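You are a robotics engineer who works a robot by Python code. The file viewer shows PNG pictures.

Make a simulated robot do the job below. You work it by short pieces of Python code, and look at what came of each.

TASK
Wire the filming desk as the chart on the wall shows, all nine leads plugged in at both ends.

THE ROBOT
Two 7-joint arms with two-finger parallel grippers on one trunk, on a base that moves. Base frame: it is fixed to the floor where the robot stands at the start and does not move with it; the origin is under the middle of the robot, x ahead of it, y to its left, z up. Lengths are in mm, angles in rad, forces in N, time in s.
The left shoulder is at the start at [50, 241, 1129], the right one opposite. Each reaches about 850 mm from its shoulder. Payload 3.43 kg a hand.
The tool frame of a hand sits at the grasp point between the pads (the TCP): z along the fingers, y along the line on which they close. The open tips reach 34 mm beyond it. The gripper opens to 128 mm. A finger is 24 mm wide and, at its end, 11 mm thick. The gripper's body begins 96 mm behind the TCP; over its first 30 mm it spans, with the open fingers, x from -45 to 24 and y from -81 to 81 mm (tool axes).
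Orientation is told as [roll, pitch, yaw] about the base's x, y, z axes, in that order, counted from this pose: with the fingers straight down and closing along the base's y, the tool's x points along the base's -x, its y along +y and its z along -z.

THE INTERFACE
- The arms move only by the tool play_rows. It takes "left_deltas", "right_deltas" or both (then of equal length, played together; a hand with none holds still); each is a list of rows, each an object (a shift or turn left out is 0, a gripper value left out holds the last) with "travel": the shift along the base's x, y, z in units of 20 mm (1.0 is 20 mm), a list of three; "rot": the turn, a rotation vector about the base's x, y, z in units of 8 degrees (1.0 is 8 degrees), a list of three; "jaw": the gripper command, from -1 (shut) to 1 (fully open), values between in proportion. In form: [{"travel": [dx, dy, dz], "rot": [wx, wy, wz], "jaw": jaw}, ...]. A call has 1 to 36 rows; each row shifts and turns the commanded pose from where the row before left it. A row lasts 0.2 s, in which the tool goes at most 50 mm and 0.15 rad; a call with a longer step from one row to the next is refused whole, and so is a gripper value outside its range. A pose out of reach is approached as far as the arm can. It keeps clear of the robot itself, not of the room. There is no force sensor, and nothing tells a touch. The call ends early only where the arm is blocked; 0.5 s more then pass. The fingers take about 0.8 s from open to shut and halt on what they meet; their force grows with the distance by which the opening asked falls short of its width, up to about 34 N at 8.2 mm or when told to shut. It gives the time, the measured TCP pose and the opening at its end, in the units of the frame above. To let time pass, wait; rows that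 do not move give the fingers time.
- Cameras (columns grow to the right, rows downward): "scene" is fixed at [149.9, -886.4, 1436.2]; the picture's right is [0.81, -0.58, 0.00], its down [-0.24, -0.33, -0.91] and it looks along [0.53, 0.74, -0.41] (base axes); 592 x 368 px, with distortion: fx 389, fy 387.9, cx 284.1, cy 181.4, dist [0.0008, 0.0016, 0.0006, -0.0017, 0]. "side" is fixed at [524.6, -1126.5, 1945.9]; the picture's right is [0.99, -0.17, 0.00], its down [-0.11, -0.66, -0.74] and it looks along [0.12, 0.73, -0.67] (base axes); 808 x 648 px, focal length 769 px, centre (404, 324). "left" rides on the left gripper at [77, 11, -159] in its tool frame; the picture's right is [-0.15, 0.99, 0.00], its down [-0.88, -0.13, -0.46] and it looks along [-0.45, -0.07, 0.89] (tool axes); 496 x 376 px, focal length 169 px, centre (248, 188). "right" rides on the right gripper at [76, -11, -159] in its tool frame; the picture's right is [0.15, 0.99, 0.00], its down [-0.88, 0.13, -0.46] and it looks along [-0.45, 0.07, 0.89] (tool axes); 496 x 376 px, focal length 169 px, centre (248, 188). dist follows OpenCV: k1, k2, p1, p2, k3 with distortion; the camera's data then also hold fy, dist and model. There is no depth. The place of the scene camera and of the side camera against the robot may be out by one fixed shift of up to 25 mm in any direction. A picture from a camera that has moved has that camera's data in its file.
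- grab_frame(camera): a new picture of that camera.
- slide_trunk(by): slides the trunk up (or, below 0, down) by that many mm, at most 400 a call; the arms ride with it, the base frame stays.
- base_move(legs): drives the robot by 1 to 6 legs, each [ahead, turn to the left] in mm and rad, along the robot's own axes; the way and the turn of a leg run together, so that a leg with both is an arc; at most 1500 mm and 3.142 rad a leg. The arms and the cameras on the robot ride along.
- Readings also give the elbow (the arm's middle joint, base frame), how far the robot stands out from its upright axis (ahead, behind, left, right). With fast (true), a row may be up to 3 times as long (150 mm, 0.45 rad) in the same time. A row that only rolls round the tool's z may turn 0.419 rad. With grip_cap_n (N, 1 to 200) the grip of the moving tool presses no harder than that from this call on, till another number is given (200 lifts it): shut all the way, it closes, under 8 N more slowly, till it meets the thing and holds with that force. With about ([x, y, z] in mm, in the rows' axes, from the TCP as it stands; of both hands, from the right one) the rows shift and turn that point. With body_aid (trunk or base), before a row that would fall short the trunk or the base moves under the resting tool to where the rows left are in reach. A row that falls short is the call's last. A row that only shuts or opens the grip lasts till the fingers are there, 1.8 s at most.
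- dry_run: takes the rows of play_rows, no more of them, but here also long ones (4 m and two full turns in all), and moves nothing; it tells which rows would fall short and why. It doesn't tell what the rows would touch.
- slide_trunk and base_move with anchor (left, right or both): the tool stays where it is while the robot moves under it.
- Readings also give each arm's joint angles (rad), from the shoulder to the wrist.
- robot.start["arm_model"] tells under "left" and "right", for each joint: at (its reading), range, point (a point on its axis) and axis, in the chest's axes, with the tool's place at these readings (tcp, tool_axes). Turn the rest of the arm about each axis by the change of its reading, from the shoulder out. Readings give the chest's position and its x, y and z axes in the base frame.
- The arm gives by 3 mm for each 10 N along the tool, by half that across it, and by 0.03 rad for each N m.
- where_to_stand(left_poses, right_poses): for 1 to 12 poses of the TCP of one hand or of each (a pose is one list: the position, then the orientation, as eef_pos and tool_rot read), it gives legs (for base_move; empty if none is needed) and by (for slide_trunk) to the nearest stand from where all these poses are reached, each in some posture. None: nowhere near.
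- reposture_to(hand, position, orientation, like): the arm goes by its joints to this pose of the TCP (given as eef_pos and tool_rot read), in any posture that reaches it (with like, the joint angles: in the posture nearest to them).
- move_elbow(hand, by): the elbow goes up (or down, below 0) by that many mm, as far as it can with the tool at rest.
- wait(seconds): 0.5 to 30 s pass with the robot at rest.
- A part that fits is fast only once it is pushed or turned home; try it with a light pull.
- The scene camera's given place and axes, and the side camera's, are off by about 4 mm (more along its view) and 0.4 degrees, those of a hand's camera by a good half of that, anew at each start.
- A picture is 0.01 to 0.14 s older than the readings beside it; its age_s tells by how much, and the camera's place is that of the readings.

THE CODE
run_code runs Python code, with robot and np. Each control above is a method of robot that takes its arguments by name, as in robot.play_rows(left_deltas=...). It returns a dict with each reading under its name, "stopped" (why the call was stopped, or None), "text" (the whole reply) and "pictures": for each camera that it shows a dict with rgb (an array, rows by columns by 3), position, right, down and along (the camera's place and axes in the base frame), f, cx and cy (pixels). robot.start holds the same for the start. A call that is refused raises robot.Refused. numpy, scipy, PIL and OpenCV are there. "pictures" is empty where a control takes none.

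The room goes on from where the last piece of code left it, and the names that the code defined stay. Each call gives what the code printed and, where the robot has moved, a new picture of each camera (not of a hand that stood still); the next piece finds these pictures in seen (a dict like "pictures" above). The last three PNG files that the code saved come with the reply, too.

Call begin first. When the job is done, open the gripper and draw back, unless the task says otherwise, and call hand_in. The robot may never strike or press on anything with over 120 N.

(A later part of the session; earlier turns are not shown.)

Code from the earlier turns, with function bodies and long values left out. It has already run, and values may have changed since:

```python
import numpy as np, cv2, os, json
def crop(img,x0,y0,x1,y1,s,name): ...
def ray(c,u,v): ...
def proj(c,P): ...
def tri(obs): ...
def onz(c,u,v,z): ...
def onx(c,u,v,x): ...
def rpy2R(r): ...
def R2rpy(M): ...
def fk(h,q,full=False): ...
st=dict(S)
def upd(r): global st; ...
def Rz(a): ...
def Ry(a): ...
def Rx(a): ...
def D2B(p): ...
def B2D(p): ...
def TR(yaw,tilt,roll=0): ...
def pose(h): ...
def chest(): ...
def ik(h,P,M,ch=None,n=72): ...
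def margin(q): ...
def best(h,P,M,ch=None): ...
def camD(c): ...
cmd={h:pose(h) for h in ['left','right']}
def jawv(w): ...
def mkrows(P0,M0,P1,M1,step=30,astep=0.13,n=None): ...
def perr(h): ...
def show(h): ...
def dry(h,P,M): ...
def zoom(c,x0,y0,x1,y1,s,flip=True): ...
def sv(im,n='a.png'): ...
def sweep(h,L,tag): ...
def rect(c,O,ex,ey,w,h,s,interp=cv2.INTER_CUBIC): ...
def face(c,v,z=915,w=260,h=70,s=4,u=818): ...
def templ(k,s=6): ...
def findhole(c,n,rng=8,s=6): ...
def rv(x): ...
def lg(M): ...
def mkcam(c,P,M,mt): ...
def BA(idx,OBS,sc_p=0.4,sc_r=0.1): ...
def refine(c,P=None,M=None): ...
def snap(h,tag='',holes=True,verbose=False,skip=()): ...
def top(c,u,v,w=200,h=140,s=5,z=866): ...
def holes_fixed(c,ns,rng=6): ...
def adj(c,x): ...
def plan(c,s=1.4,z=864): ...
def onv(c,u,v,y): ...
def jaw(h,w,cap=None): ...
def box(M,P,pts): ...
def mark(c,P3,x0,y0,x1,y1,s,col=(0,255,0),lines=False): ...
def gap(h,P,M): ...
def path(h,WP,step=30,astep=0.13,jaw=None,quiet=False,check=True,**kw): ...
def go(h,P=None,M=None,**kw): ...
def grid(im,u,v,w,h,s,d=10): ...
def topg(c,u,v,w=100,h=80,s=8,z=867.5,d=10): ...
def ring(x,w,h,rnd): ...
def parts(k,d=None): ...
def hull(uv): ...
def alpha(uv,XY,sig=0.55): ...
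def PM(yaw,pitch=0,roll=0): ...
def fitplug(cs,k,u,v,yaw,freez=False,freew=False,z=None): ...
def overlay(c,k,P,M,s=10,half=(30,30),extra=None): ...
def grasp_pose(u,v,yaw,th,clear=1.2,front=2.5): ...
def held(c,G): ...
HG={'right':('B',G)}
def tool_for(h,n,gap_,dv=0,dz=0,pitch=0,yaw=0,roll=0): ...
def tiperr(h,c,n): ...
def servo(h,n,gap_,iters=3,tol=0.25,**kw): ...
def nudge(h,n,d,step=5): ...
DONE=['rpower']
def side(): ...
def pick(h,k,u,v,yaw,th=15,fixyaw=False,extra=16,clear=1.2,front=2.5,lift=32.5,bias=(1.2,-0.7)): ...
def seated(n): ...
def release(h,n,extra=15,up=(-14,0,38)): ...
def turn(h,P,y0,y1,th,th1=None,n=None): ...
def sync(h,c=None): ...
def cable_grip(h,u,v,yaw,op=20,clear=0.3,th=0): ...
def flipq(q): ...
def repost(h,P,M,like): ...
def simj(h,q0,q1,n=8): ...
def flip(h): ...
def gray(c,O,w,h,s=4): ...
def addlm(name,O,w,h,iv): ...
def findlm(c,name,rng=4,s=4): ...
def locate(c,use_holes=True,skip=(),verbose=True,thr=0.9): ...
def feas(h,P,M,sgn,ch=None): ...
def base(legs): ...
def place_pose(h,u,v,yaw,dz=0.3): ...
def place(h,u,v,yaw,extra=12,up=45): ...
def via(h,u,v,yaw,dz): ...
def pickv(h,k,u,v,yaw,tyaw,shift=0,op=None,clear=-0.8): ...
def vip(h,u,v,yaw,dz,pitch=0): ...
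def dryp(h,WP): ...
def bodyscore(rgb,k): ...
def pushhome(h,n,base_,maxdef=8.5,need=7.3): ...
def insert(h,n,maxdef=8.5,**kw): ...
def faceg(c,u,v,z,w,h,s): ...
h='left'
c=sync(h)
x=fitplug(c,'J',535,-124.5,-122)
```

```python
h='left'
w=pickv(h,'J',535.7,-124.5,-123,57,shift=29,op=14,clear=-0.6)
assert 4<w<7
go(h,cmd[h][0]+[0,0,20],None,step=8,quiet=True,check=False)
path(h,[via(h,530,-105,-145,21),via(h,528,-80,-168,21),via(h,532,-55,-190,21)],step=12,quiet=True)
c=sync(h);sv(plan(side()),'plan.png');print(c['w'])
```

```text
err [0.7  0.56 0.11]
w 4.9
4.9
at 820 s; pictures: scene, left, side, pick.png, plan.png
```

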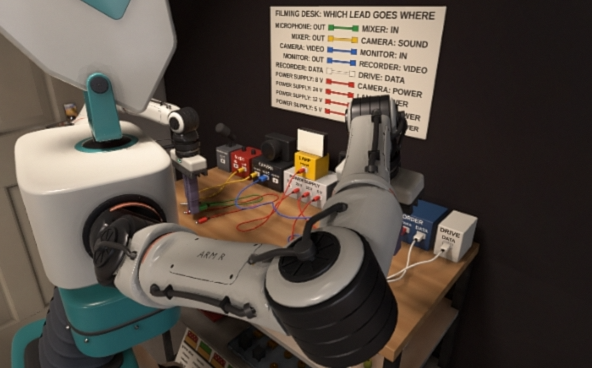

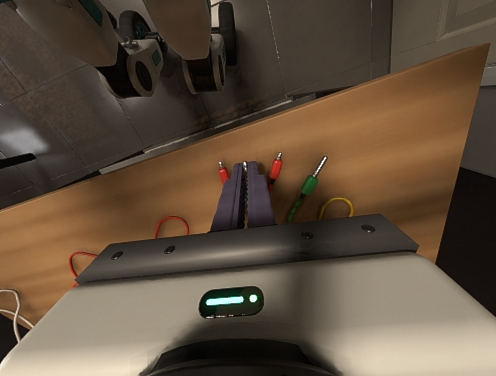

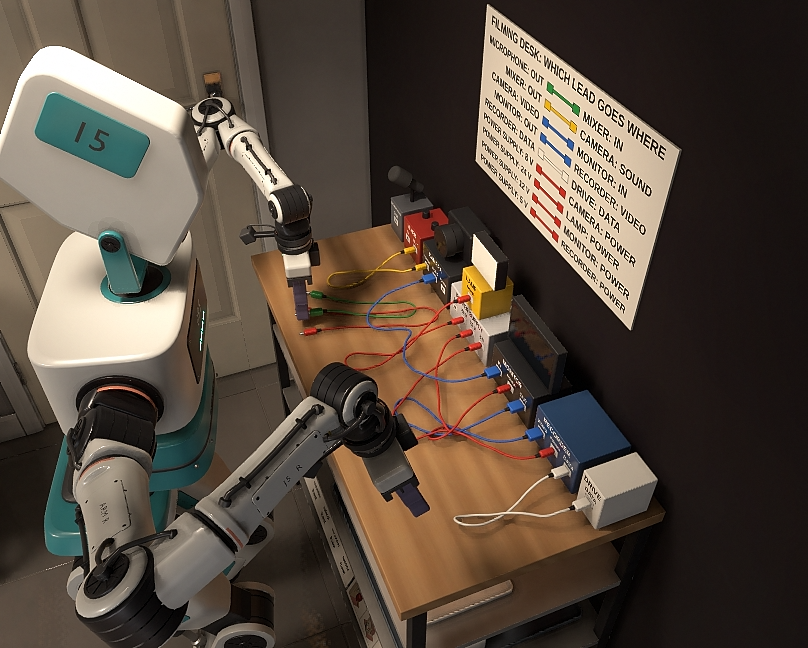

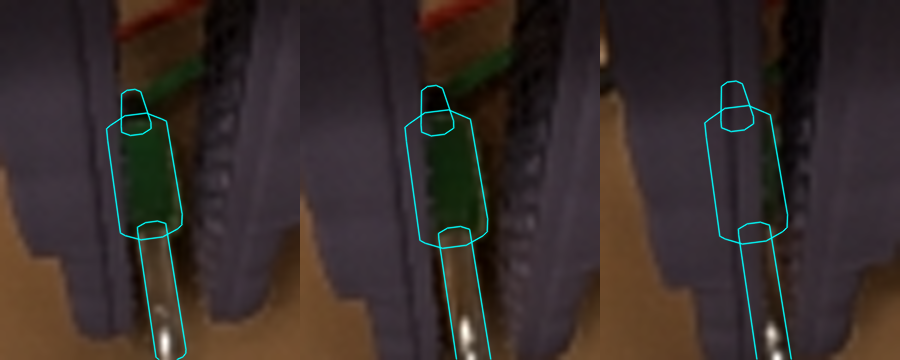

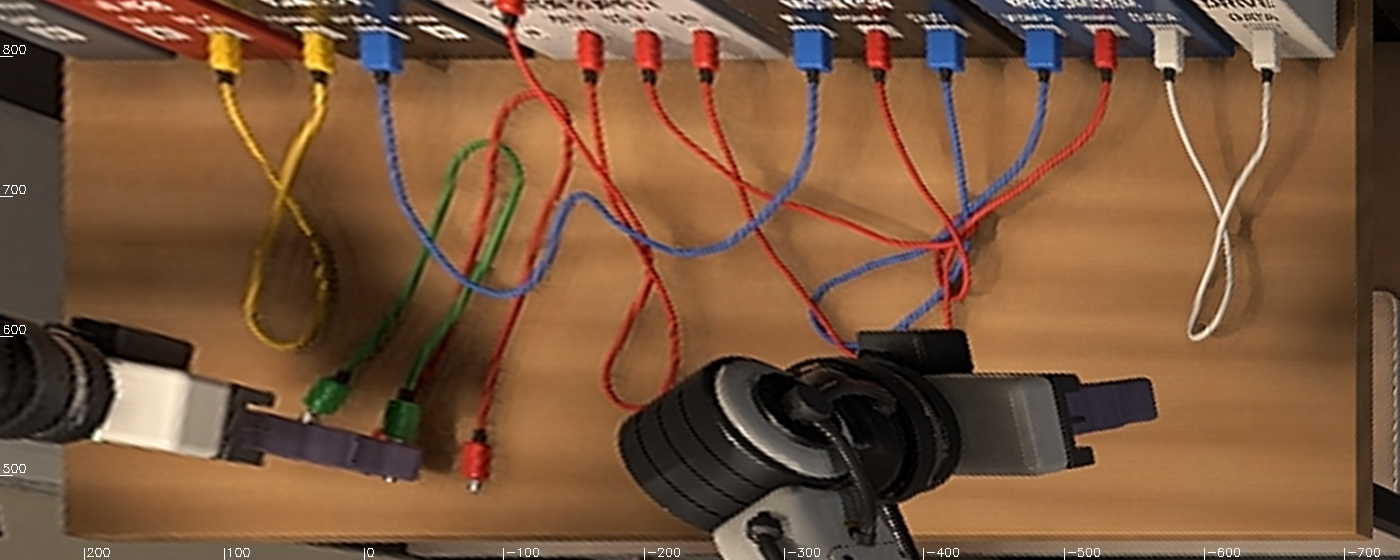

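```python
h='left'
c=place(h,534,-56,-190,extra=-1,up=45)
go(h,[570,-50,975],TR(0,0),jaw=110,quiet=True);c=sync(h)
sv(topg(c,620,-50,240,340,3.2,865,20),'b.png')
for k,u,v,y in (('B',517,-12,146),('B',510.5,-83,178),('J',534,-56,170),('J',558,21,138)): print(k,fitplug(c,k,u,v,y))
sv(plan(side()),'plan.png')
```

```text
B [521.65 -15.52 152.97 867.5   11.  ]
B [510.28 -82.7  174.76 867.5   11.  ]
J [533.32 -56.22 167.87 869.    14.  ]
J [556.45  22.55 142.46 869.    14.  ]
at 825 s; pictures: scene, left, side, b.png, plan.png
```

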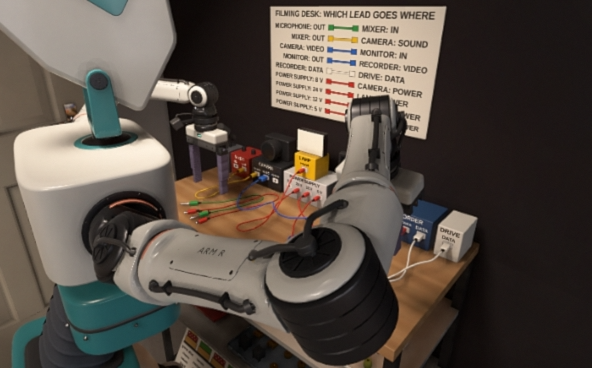

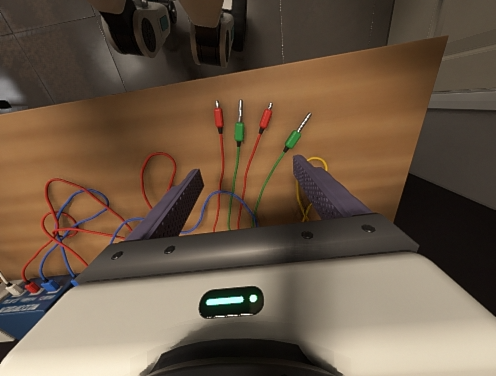

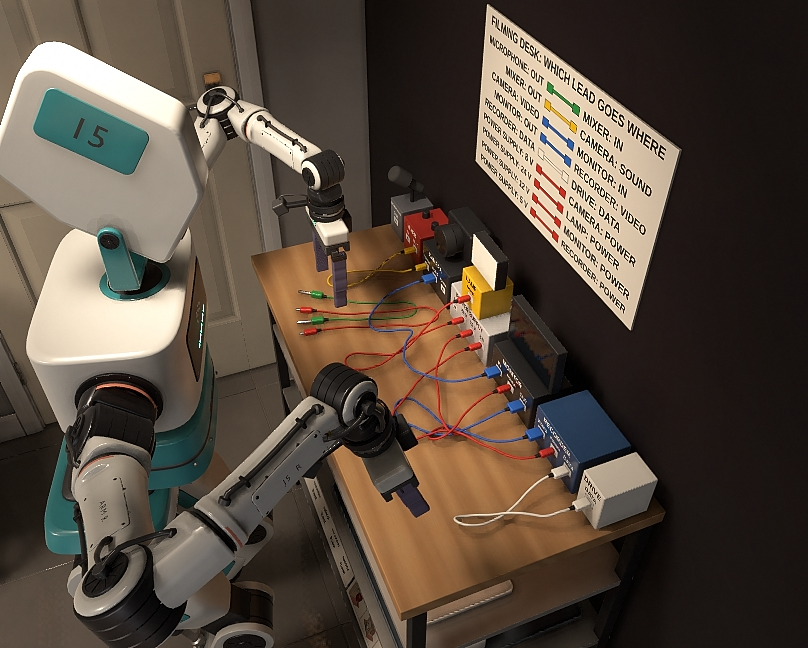

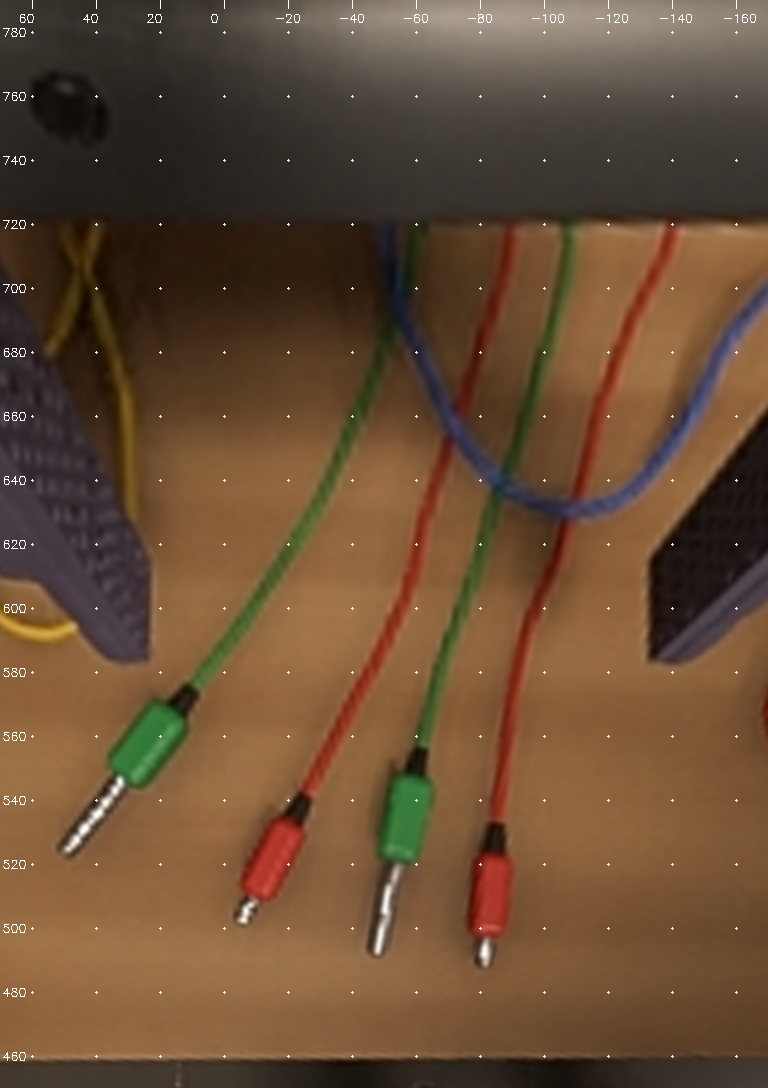

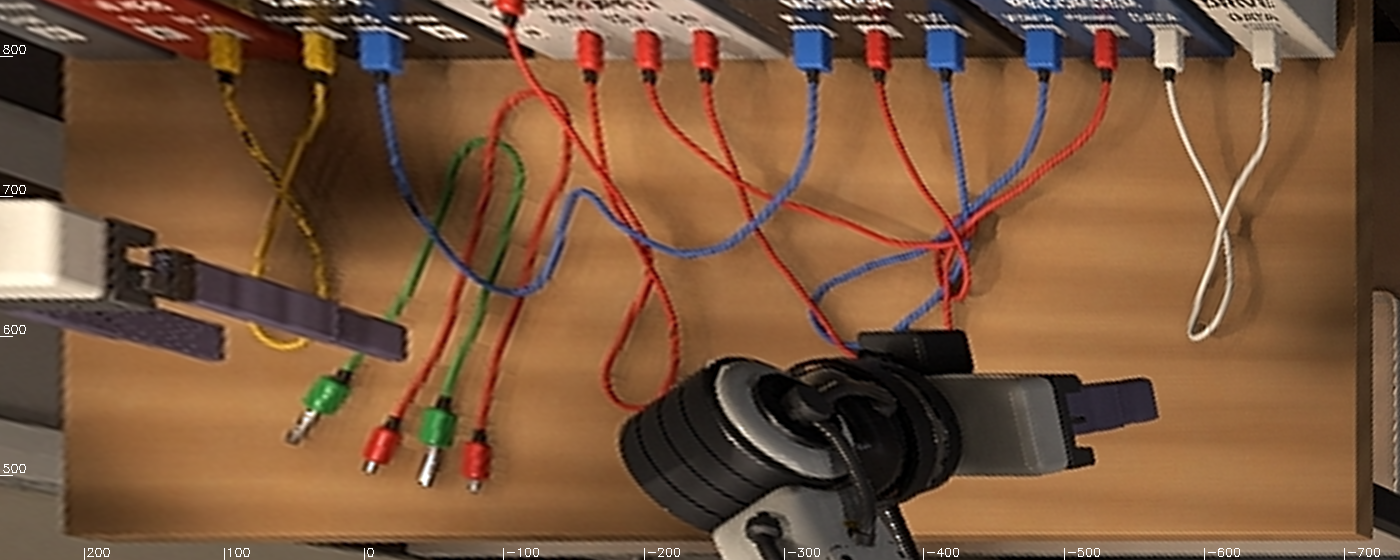

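```python
h='left'
P,M=grasp_pose(521.6,-15.5,-207,15,0,2.5)
path(h,turn(h,[540,-30,985],0,-207,0,15)+[(P+[0,0,40],M)],jaw=40,quiet=True)
print(st['left_joint angles'])
c=sync(h);print(fitplug(c,'B',521.6,-15.5,-207))
e=pick(h,'B',521.6,-15.5,-207,th=15,extra=14,clear=-0.3,bias=(1.4,-1.1))
```

```text
[1.969, 1.15, -1.892, 2.136, 1.908, -1.723, -2.389]
[ 525.63  -15.36 -208.08  867.5    11.  ]
fit [ 525.8   -15.96 -211.16] guess 521.6 -15.5 -207
at grasp err [0.22 0.43 0.66]
width 11.1
G [-2.71 -0.35 33.75]
at 836 s; pictures: scene, left, side, pick.png
```

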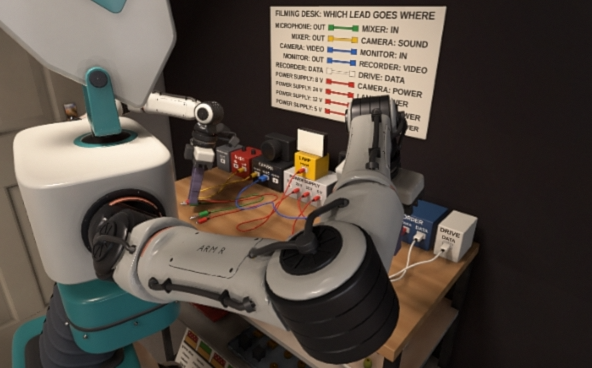

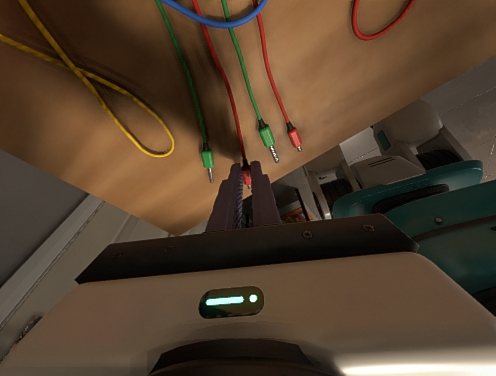

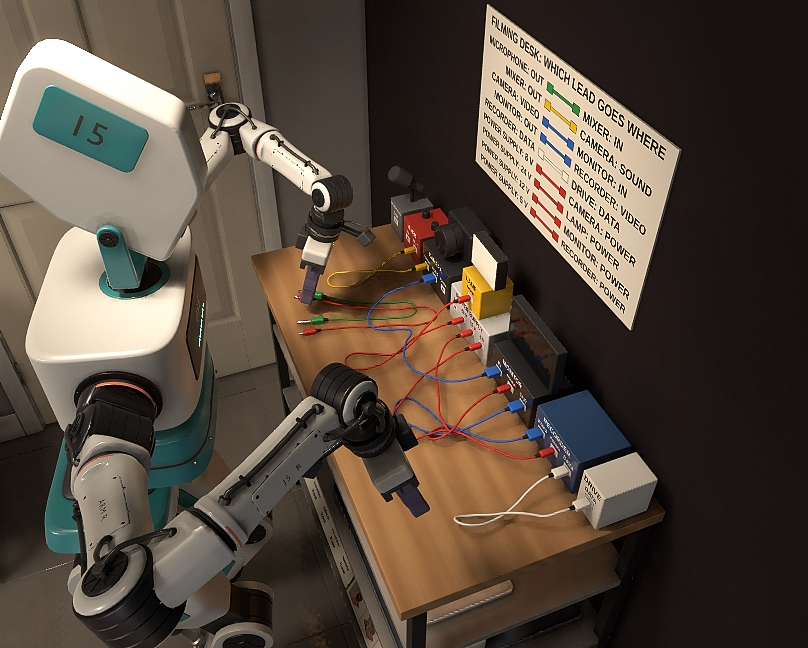

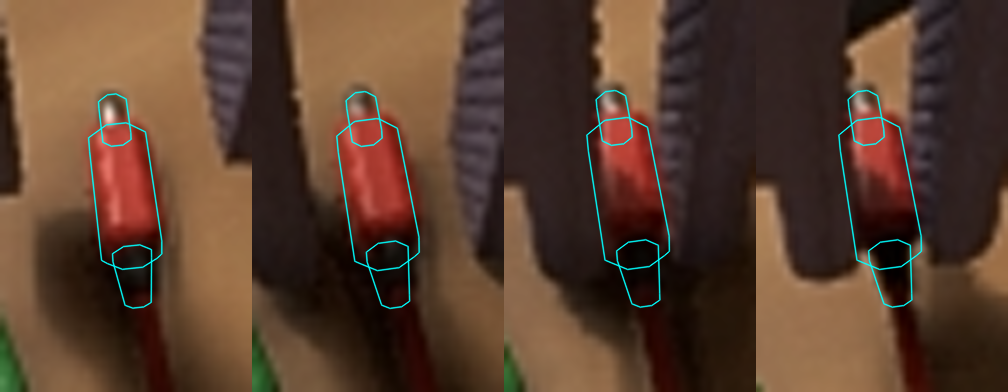

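```python
h='left'
P,M=tool_for(h,'8V',26)
W=[([535,-25,955],TR(-207,15)),([540,-70,960],TR(-178,15)),([550,-115,965],TR(-145,15)),([570,-150,970],TR(-110,15)),([600,-165,980],TR(-75,15)),([640,-162,985],TR(-40,15)),([690,-157,980],TR(-5,15))]
path(h,W,quiet=True,step=18)
c=sync(h);sv(plan(side()),'plan.png');print(P,st['left_joint angles'],c['w'])
```

```text
[ 738.82 -156.95  931.9 ] [2.238, 0.665, -2.175, 1.841, 1.775, -1.204, 1.204] 11.1
at 843 s; pictures: scene, left, side, plan.png
```

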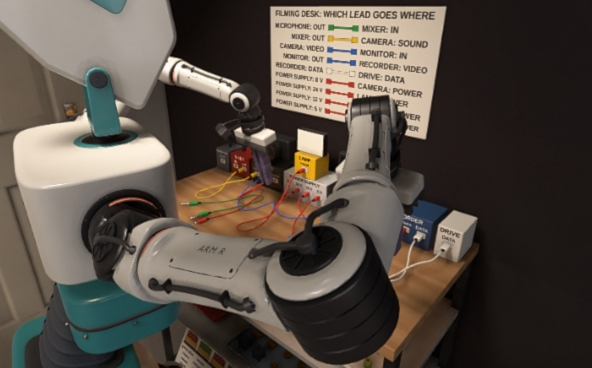

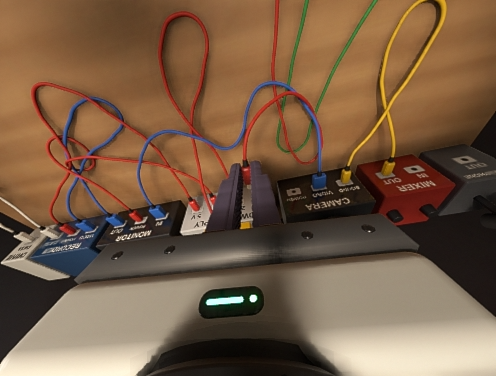

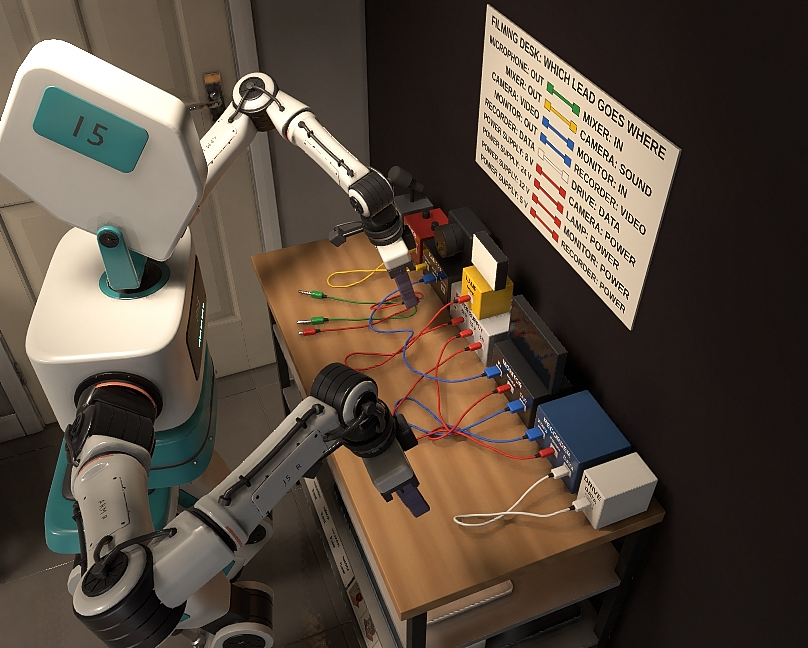

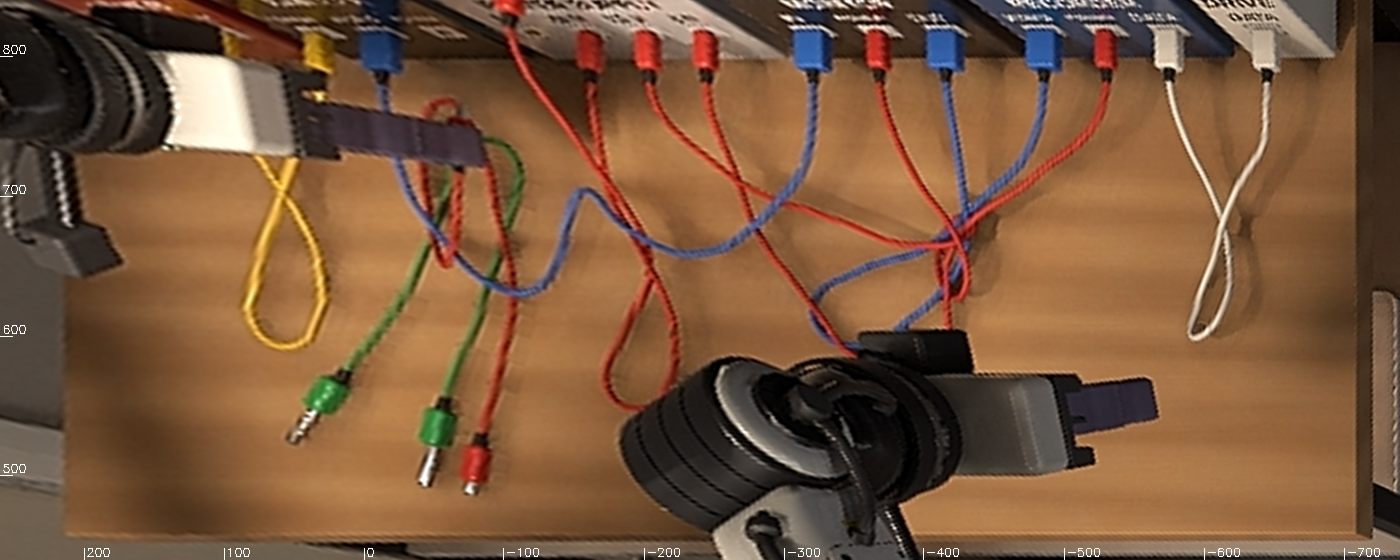

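```python
h='left'
P,M=tool_for(h,'8V',24)
path(h,[(P+[-10,0,22],M),(P,M)],quiet=True,step=14)
c=sync(h);print(tiperr(h,c,'8V'),c['nh'])
sv(cv2.resize(c['rgb'][0:260,130:400],None,fx=4,fy=4,interpolation=cv2.INTER_CUBIC),'a.png')
sv(np.hstack([overlay(v,'B',*held(c,HG[h][1]),s=8,half=(35,35)) for v in (c,side())]),'d.png')
```

```text
(array([-23.6 ,  -0.4 ,  -1.27]), array([ 0.01, -0.26, -0.3 ])) 13
at 845 s; pictures: scene, left, side, a.png, d.png
```

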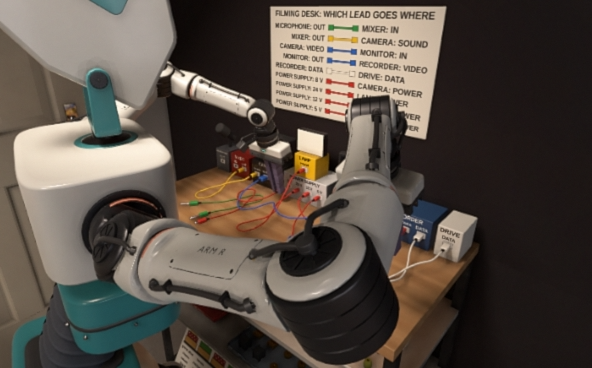

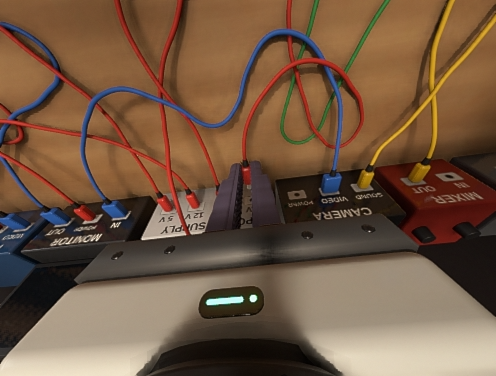

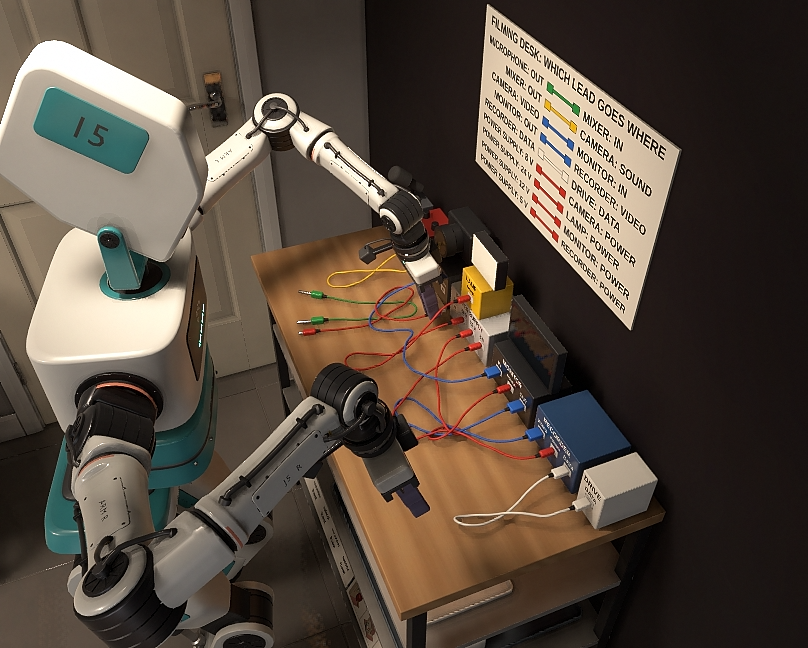

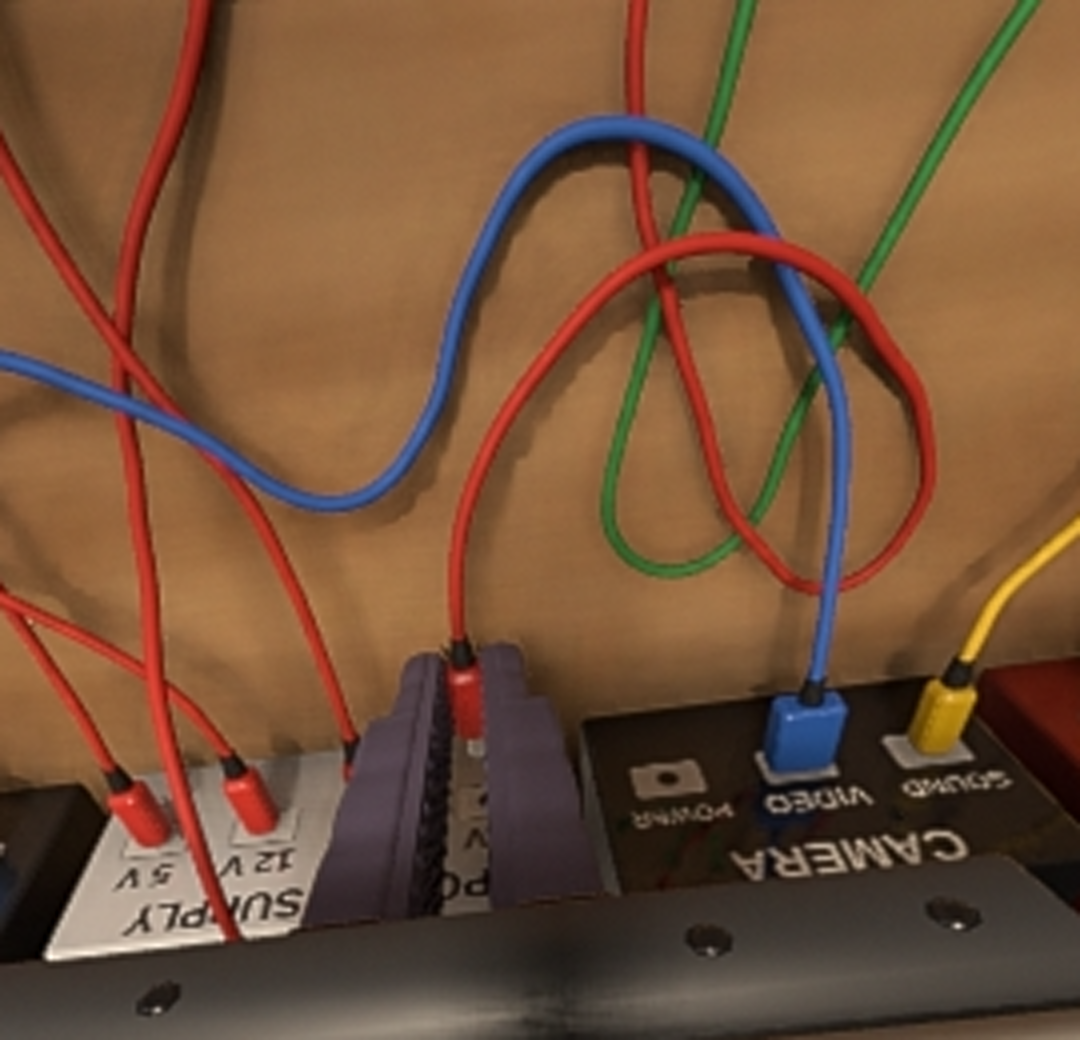

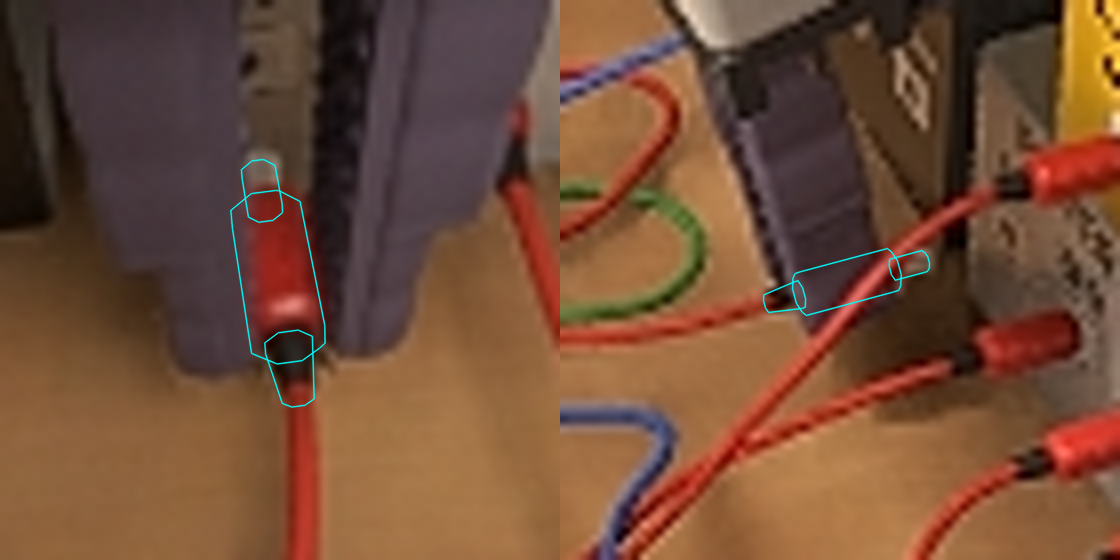

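```python
h='left'
k,G=HG[h];HG[h]=(k,(G[0]+G[1][:,0]*1.6,G[1]))
home,c=insert(h,'8V')
sv(np.hstack([overlay(v,'B',*seated('8V'),s=8,half=(30,30)) for v in (c,side())]),'d.png')
```

```text
start [-6.99 -0.01 -0.2 ] [ 0.03 -0.25  0.46] 13
pre [-3.2   0.63  0.12] base [-0.44  0.04  0.03]
-1.1,0.4,0.3|0.0 0.4,0.3,-0.1|0.4 1.4,0.3,-0.1|1.3 1.8,0.3,-0.1|2.8 2.9,0.3,-0.1|3.6 3.7,0.3,-0.1|4.7 4.6,0.3,-0.1|5.8 7.2,0.3,-0.2|4.6 8.5,0.3,-0.3|5.3 8.5,0.3,-0.3|6.6 ypr [ 0.09 -1.3   0.65] w 11.1 HOME
pull [ 8.54  0.34 -0.18] [ 1.39  0.11 -0.39]
at 852 s; pictures: scene, left, side, d.png
```

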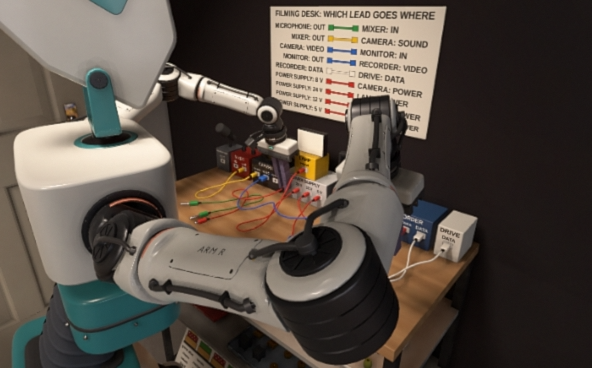

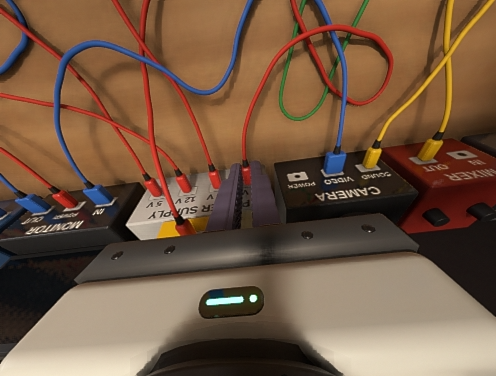

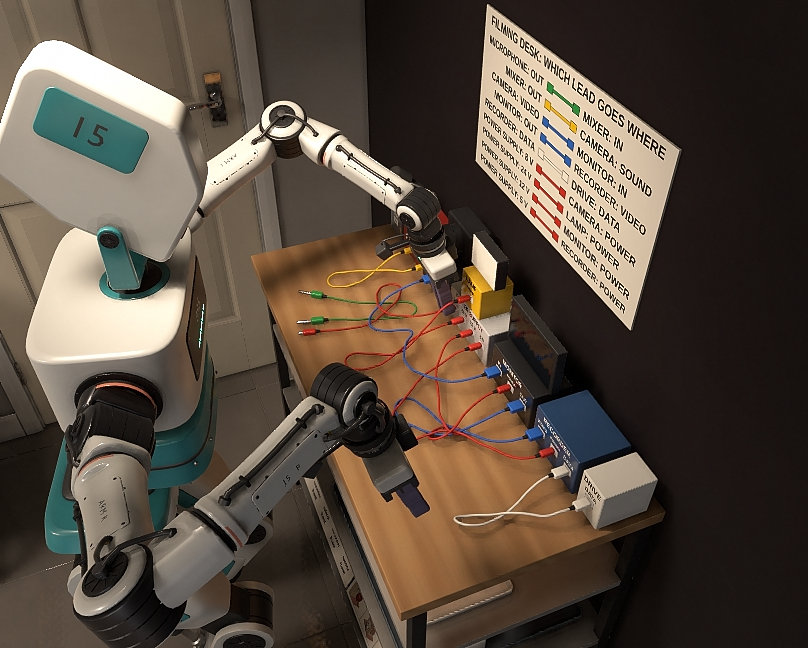

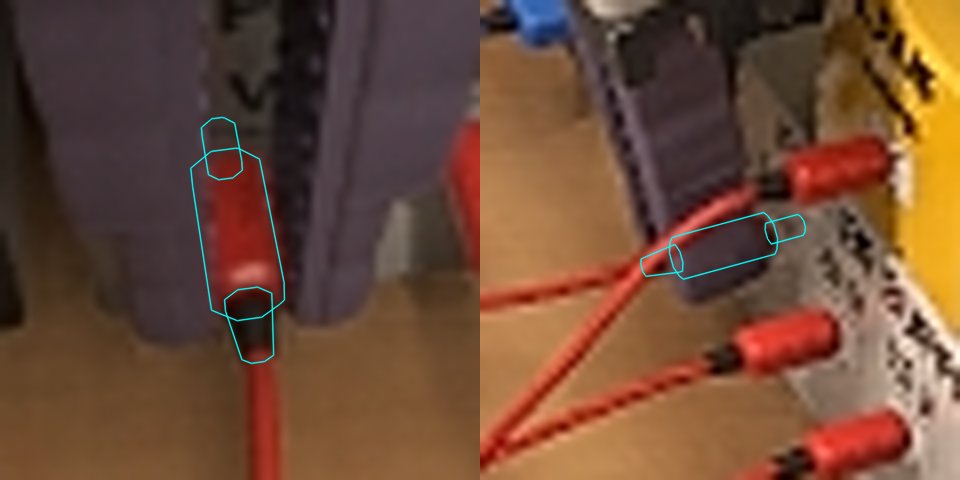

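```python
h='left'
release(h,'8V',extra=12)
go(h,[640,-60,1010],TR(0,15),jaw=100,quiet=True);c=sync(h)
sv(topg(c,630,-40,280,340,3,865,20),'b.png');sv(plan(side()),'plan.png');print(DONE)
```

```text
['rpower', '5V', 'rvideo', 'mout', '24V', '12V', 'lamp', 'mpower', 'min', 'cvideo', 'rdata', 'ddata', 'mixout', 'csound', '8V']
at 855 s; pictures: scene, left, side, seat.png, b.png, plan.png
```

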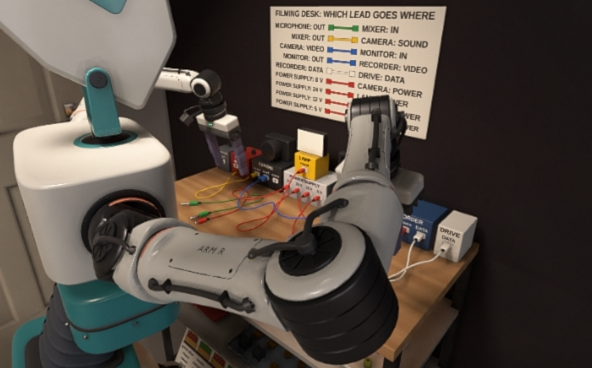

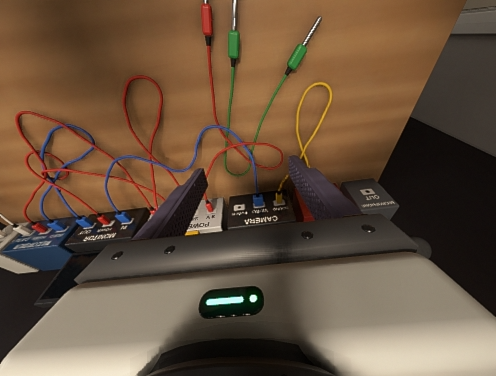

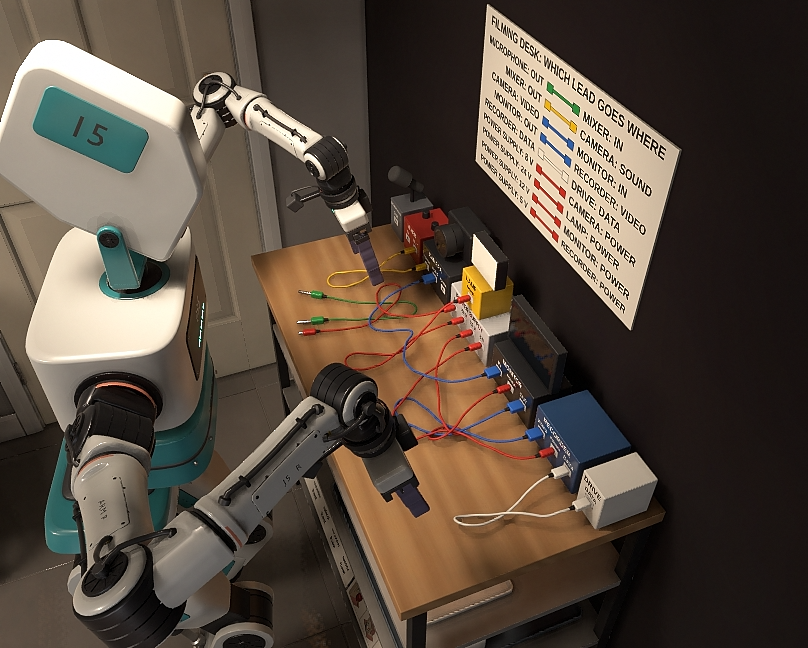

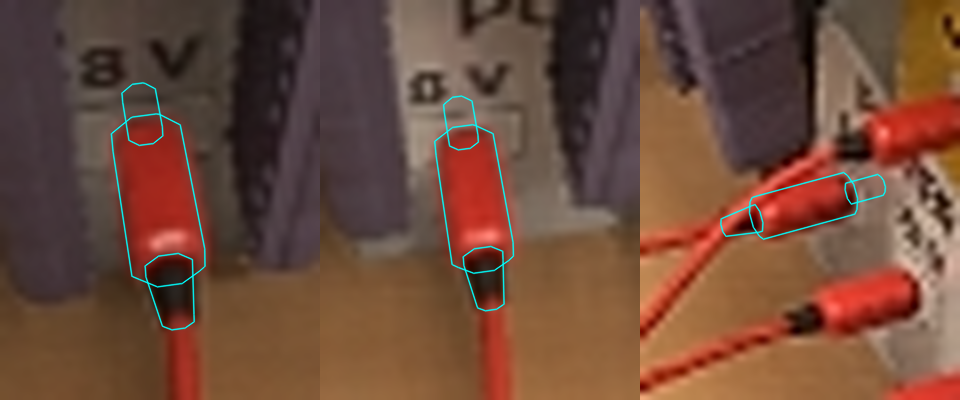

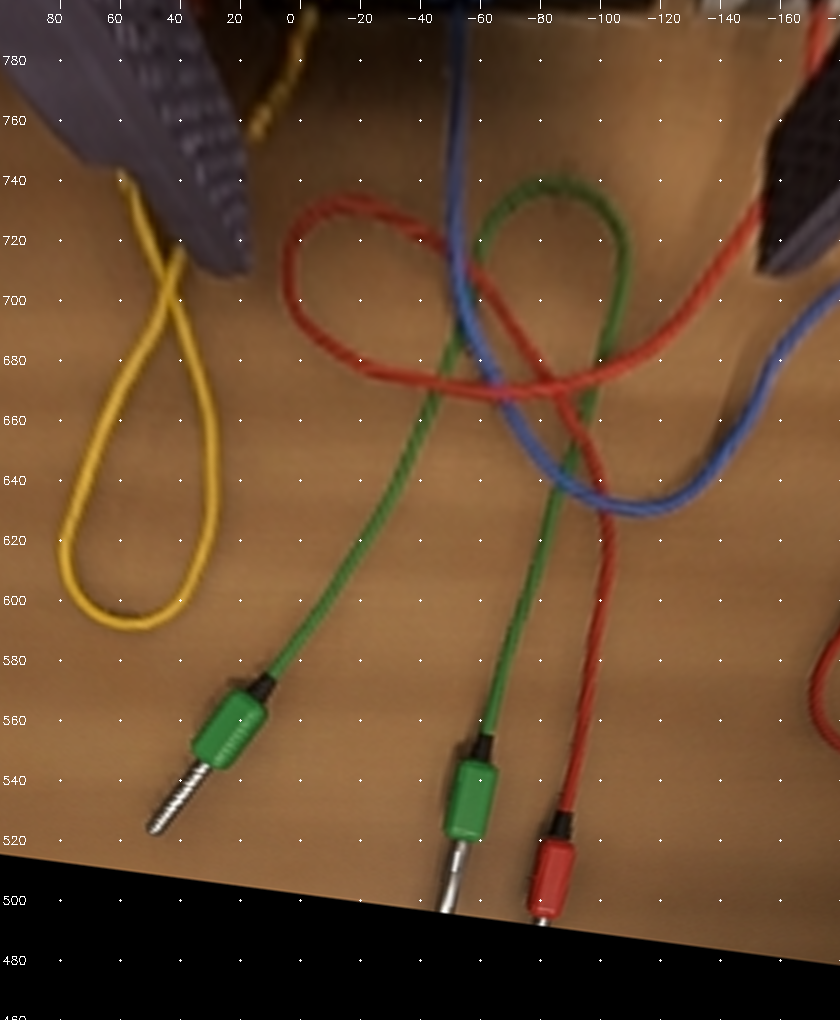

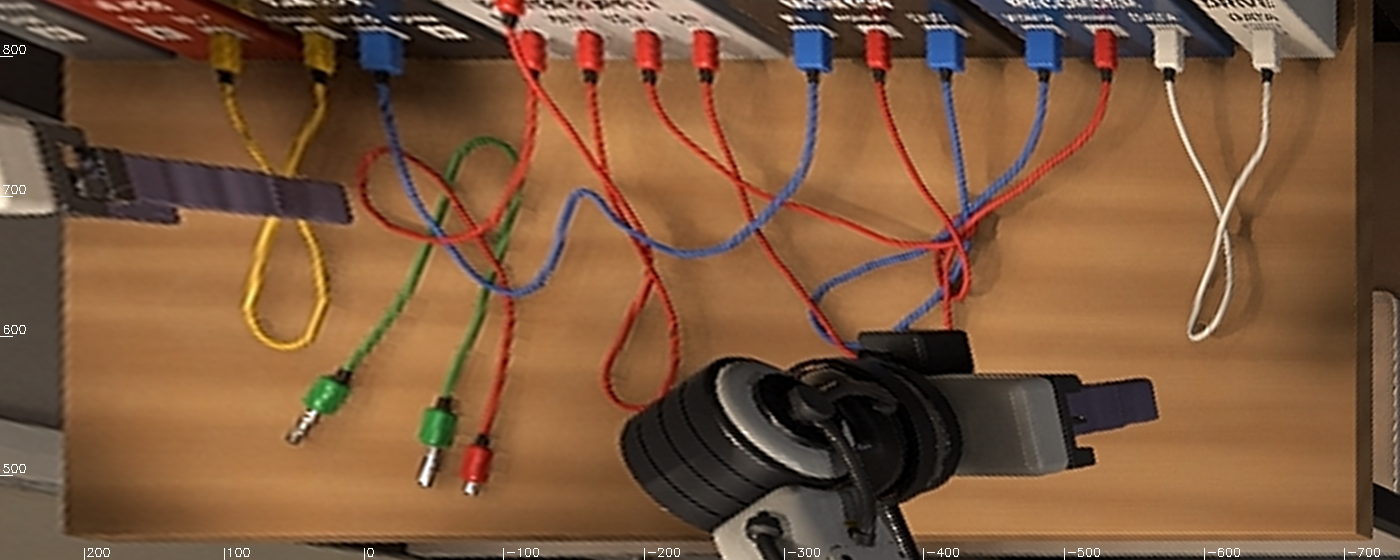

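```python
h='left'
P,M=grasp_pose(507,-84,-188,15,0,2.5)
path(h,[([580,-60,1000],TR(0,15))]+[([545,-70,990],TR(y,15)) for y in (-40,-80,-120,-160,-188)]+[(P+[0,0,36],M)],jaw=44,quiet=True)
c=sync(h);xr=fitplug(c,'B',507,-84,-188);xg=fitplug(c,'J',533,-56,-190);print(xr,xg,st['left_joint angles'])
sv(np.hstack([overlay(c,'B',np.r_[xr[:2],xr[3]],PM(xr[2]),s=8,half=(40,40)),overlay(c,'J',np.r_[xg[:2],xg[3]],PM(xg[2]),s=8,half=(40,40))]),'d.png')
```

```text
[ 510.91  -81.04 -193.23  867.5    11.  ] [ 536.19  -54.98 -193.3   869.     14.  ] [2.039, 0.983, -2.007, 2.133, 2.012, -1.506, -1.983]
at 862 s; pictures: scene, left, side, d.png
```

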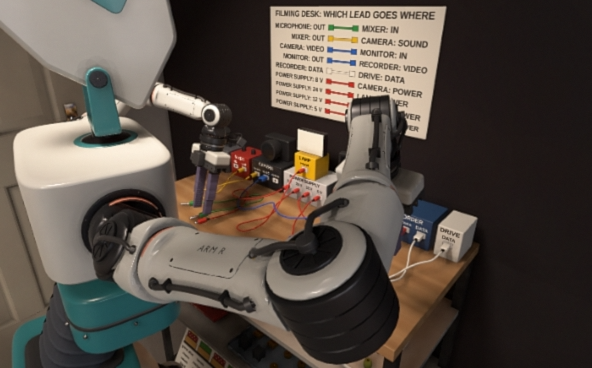

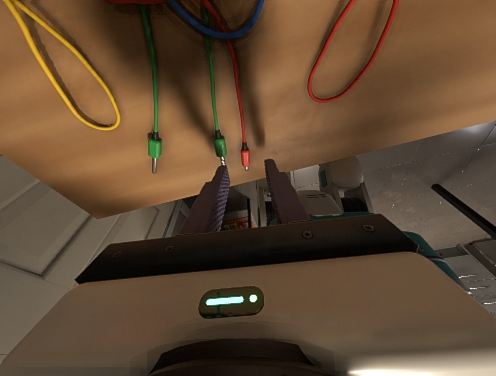

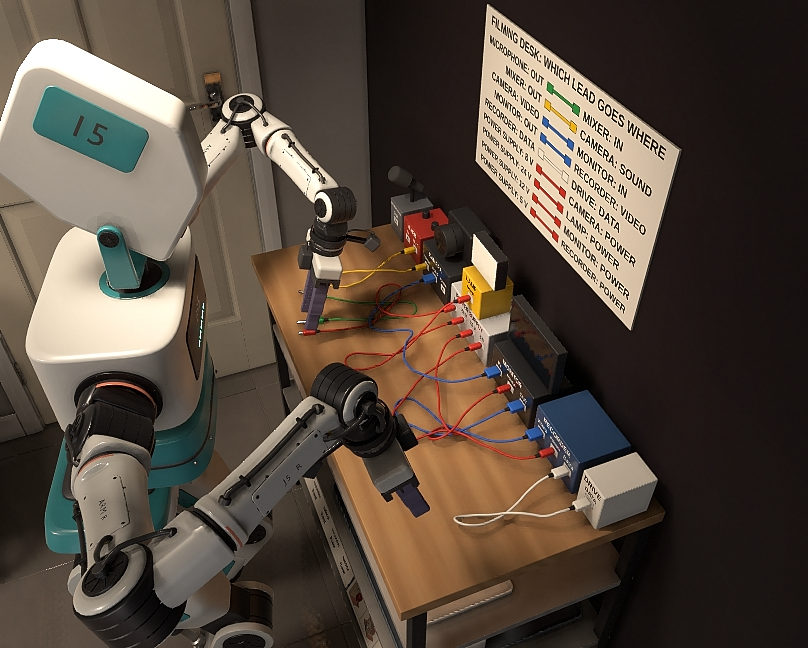

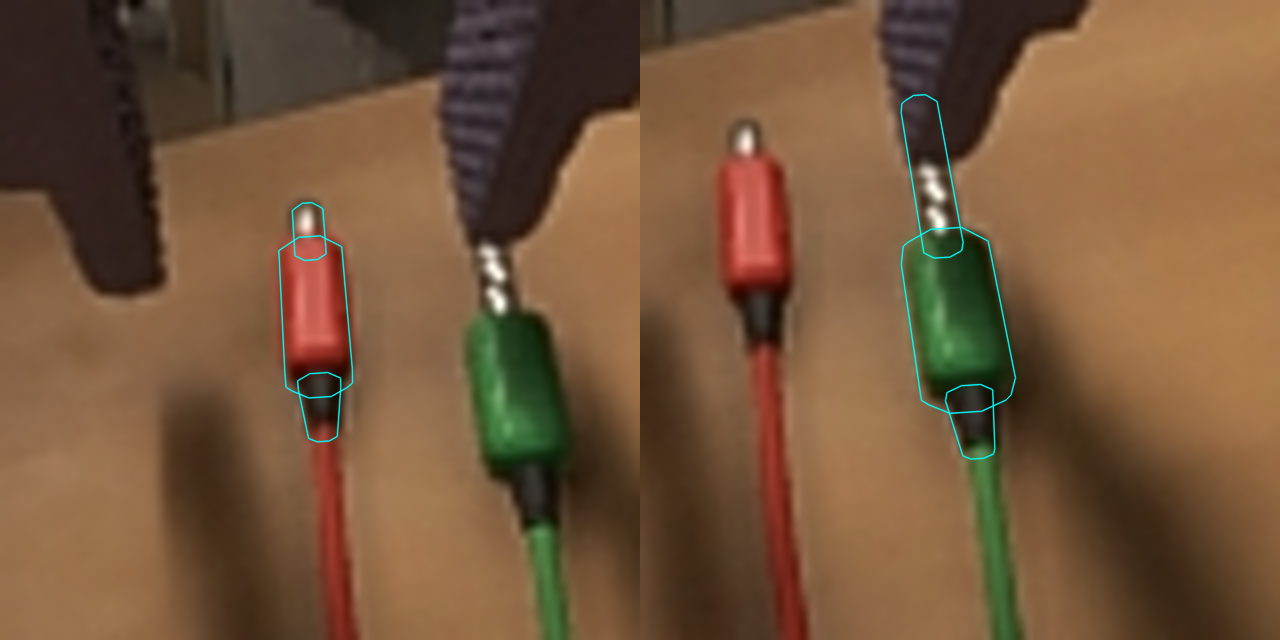

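```python
h='left'
e=pick(h,'B',510.9,-81.0,-192,th=15,extra=11,clear=-0.3,bias=(2.4,-1.1))
```

```text
fit [ 512.34  -81.64 -193.28] guess 510.9 -81.0 -192
at grasp err [-0.53 -0.87  0.32]
width 11.1
G [-4.   -0.35 33.88]
at 867 s; pictures: scene, left, side, pick.png
```

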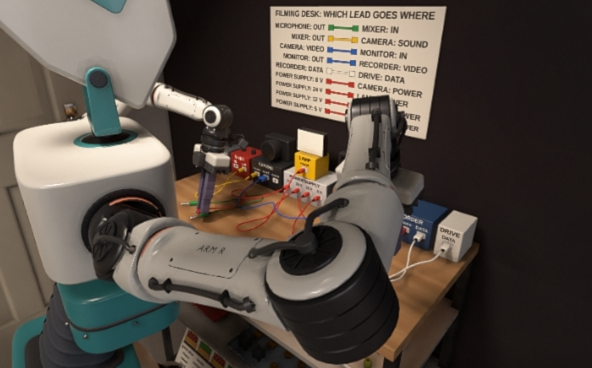

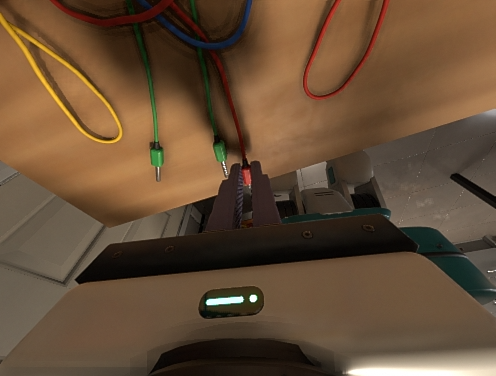

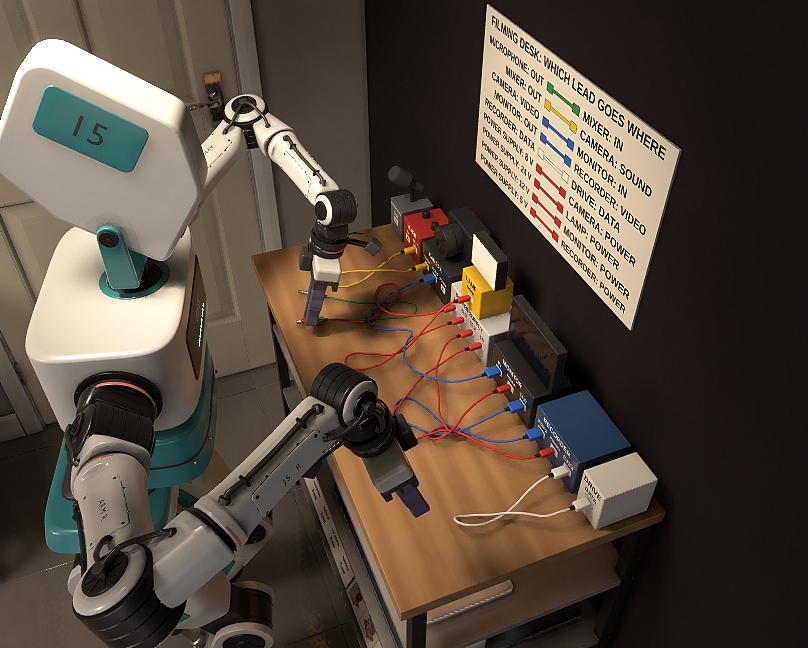

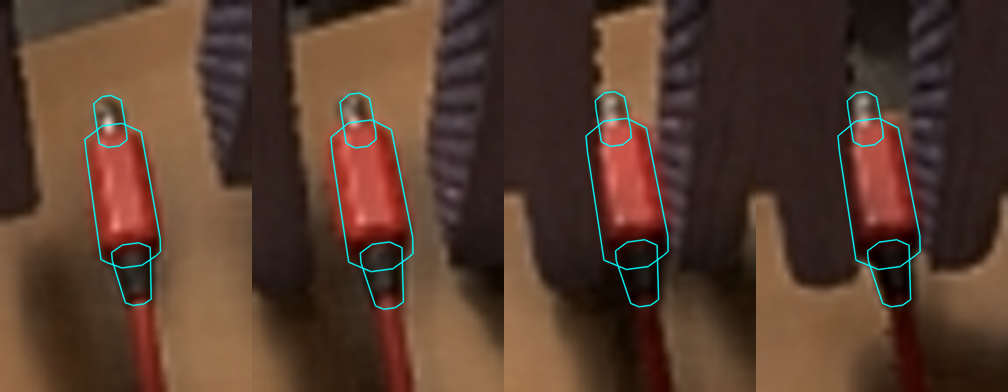

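```python
h='left'
W=[([530,-90,955],TR(-185,15)),([545,-115,965],TR(-150,15)),([565,-140,975],TR(-110,15)),([595,-145,985],TR(-70,15)),([635,-128,988],TR(-35,15)),([690,-100,982],TR(-3,15))]
path(h,W,quiet=True,step=16)
c=sync(h);sv(cv2.resize(c['rgb'][0:260,110:400],None,fx=3.5,fy=3.5,interpolation=cv2.INTER_CUBIC),'a.png');sv(plan(side()),'plan.png');print(c['w'])
```

```text
11.1
at 874 s; pictures: scene, left, side, a.png, plan.png
```

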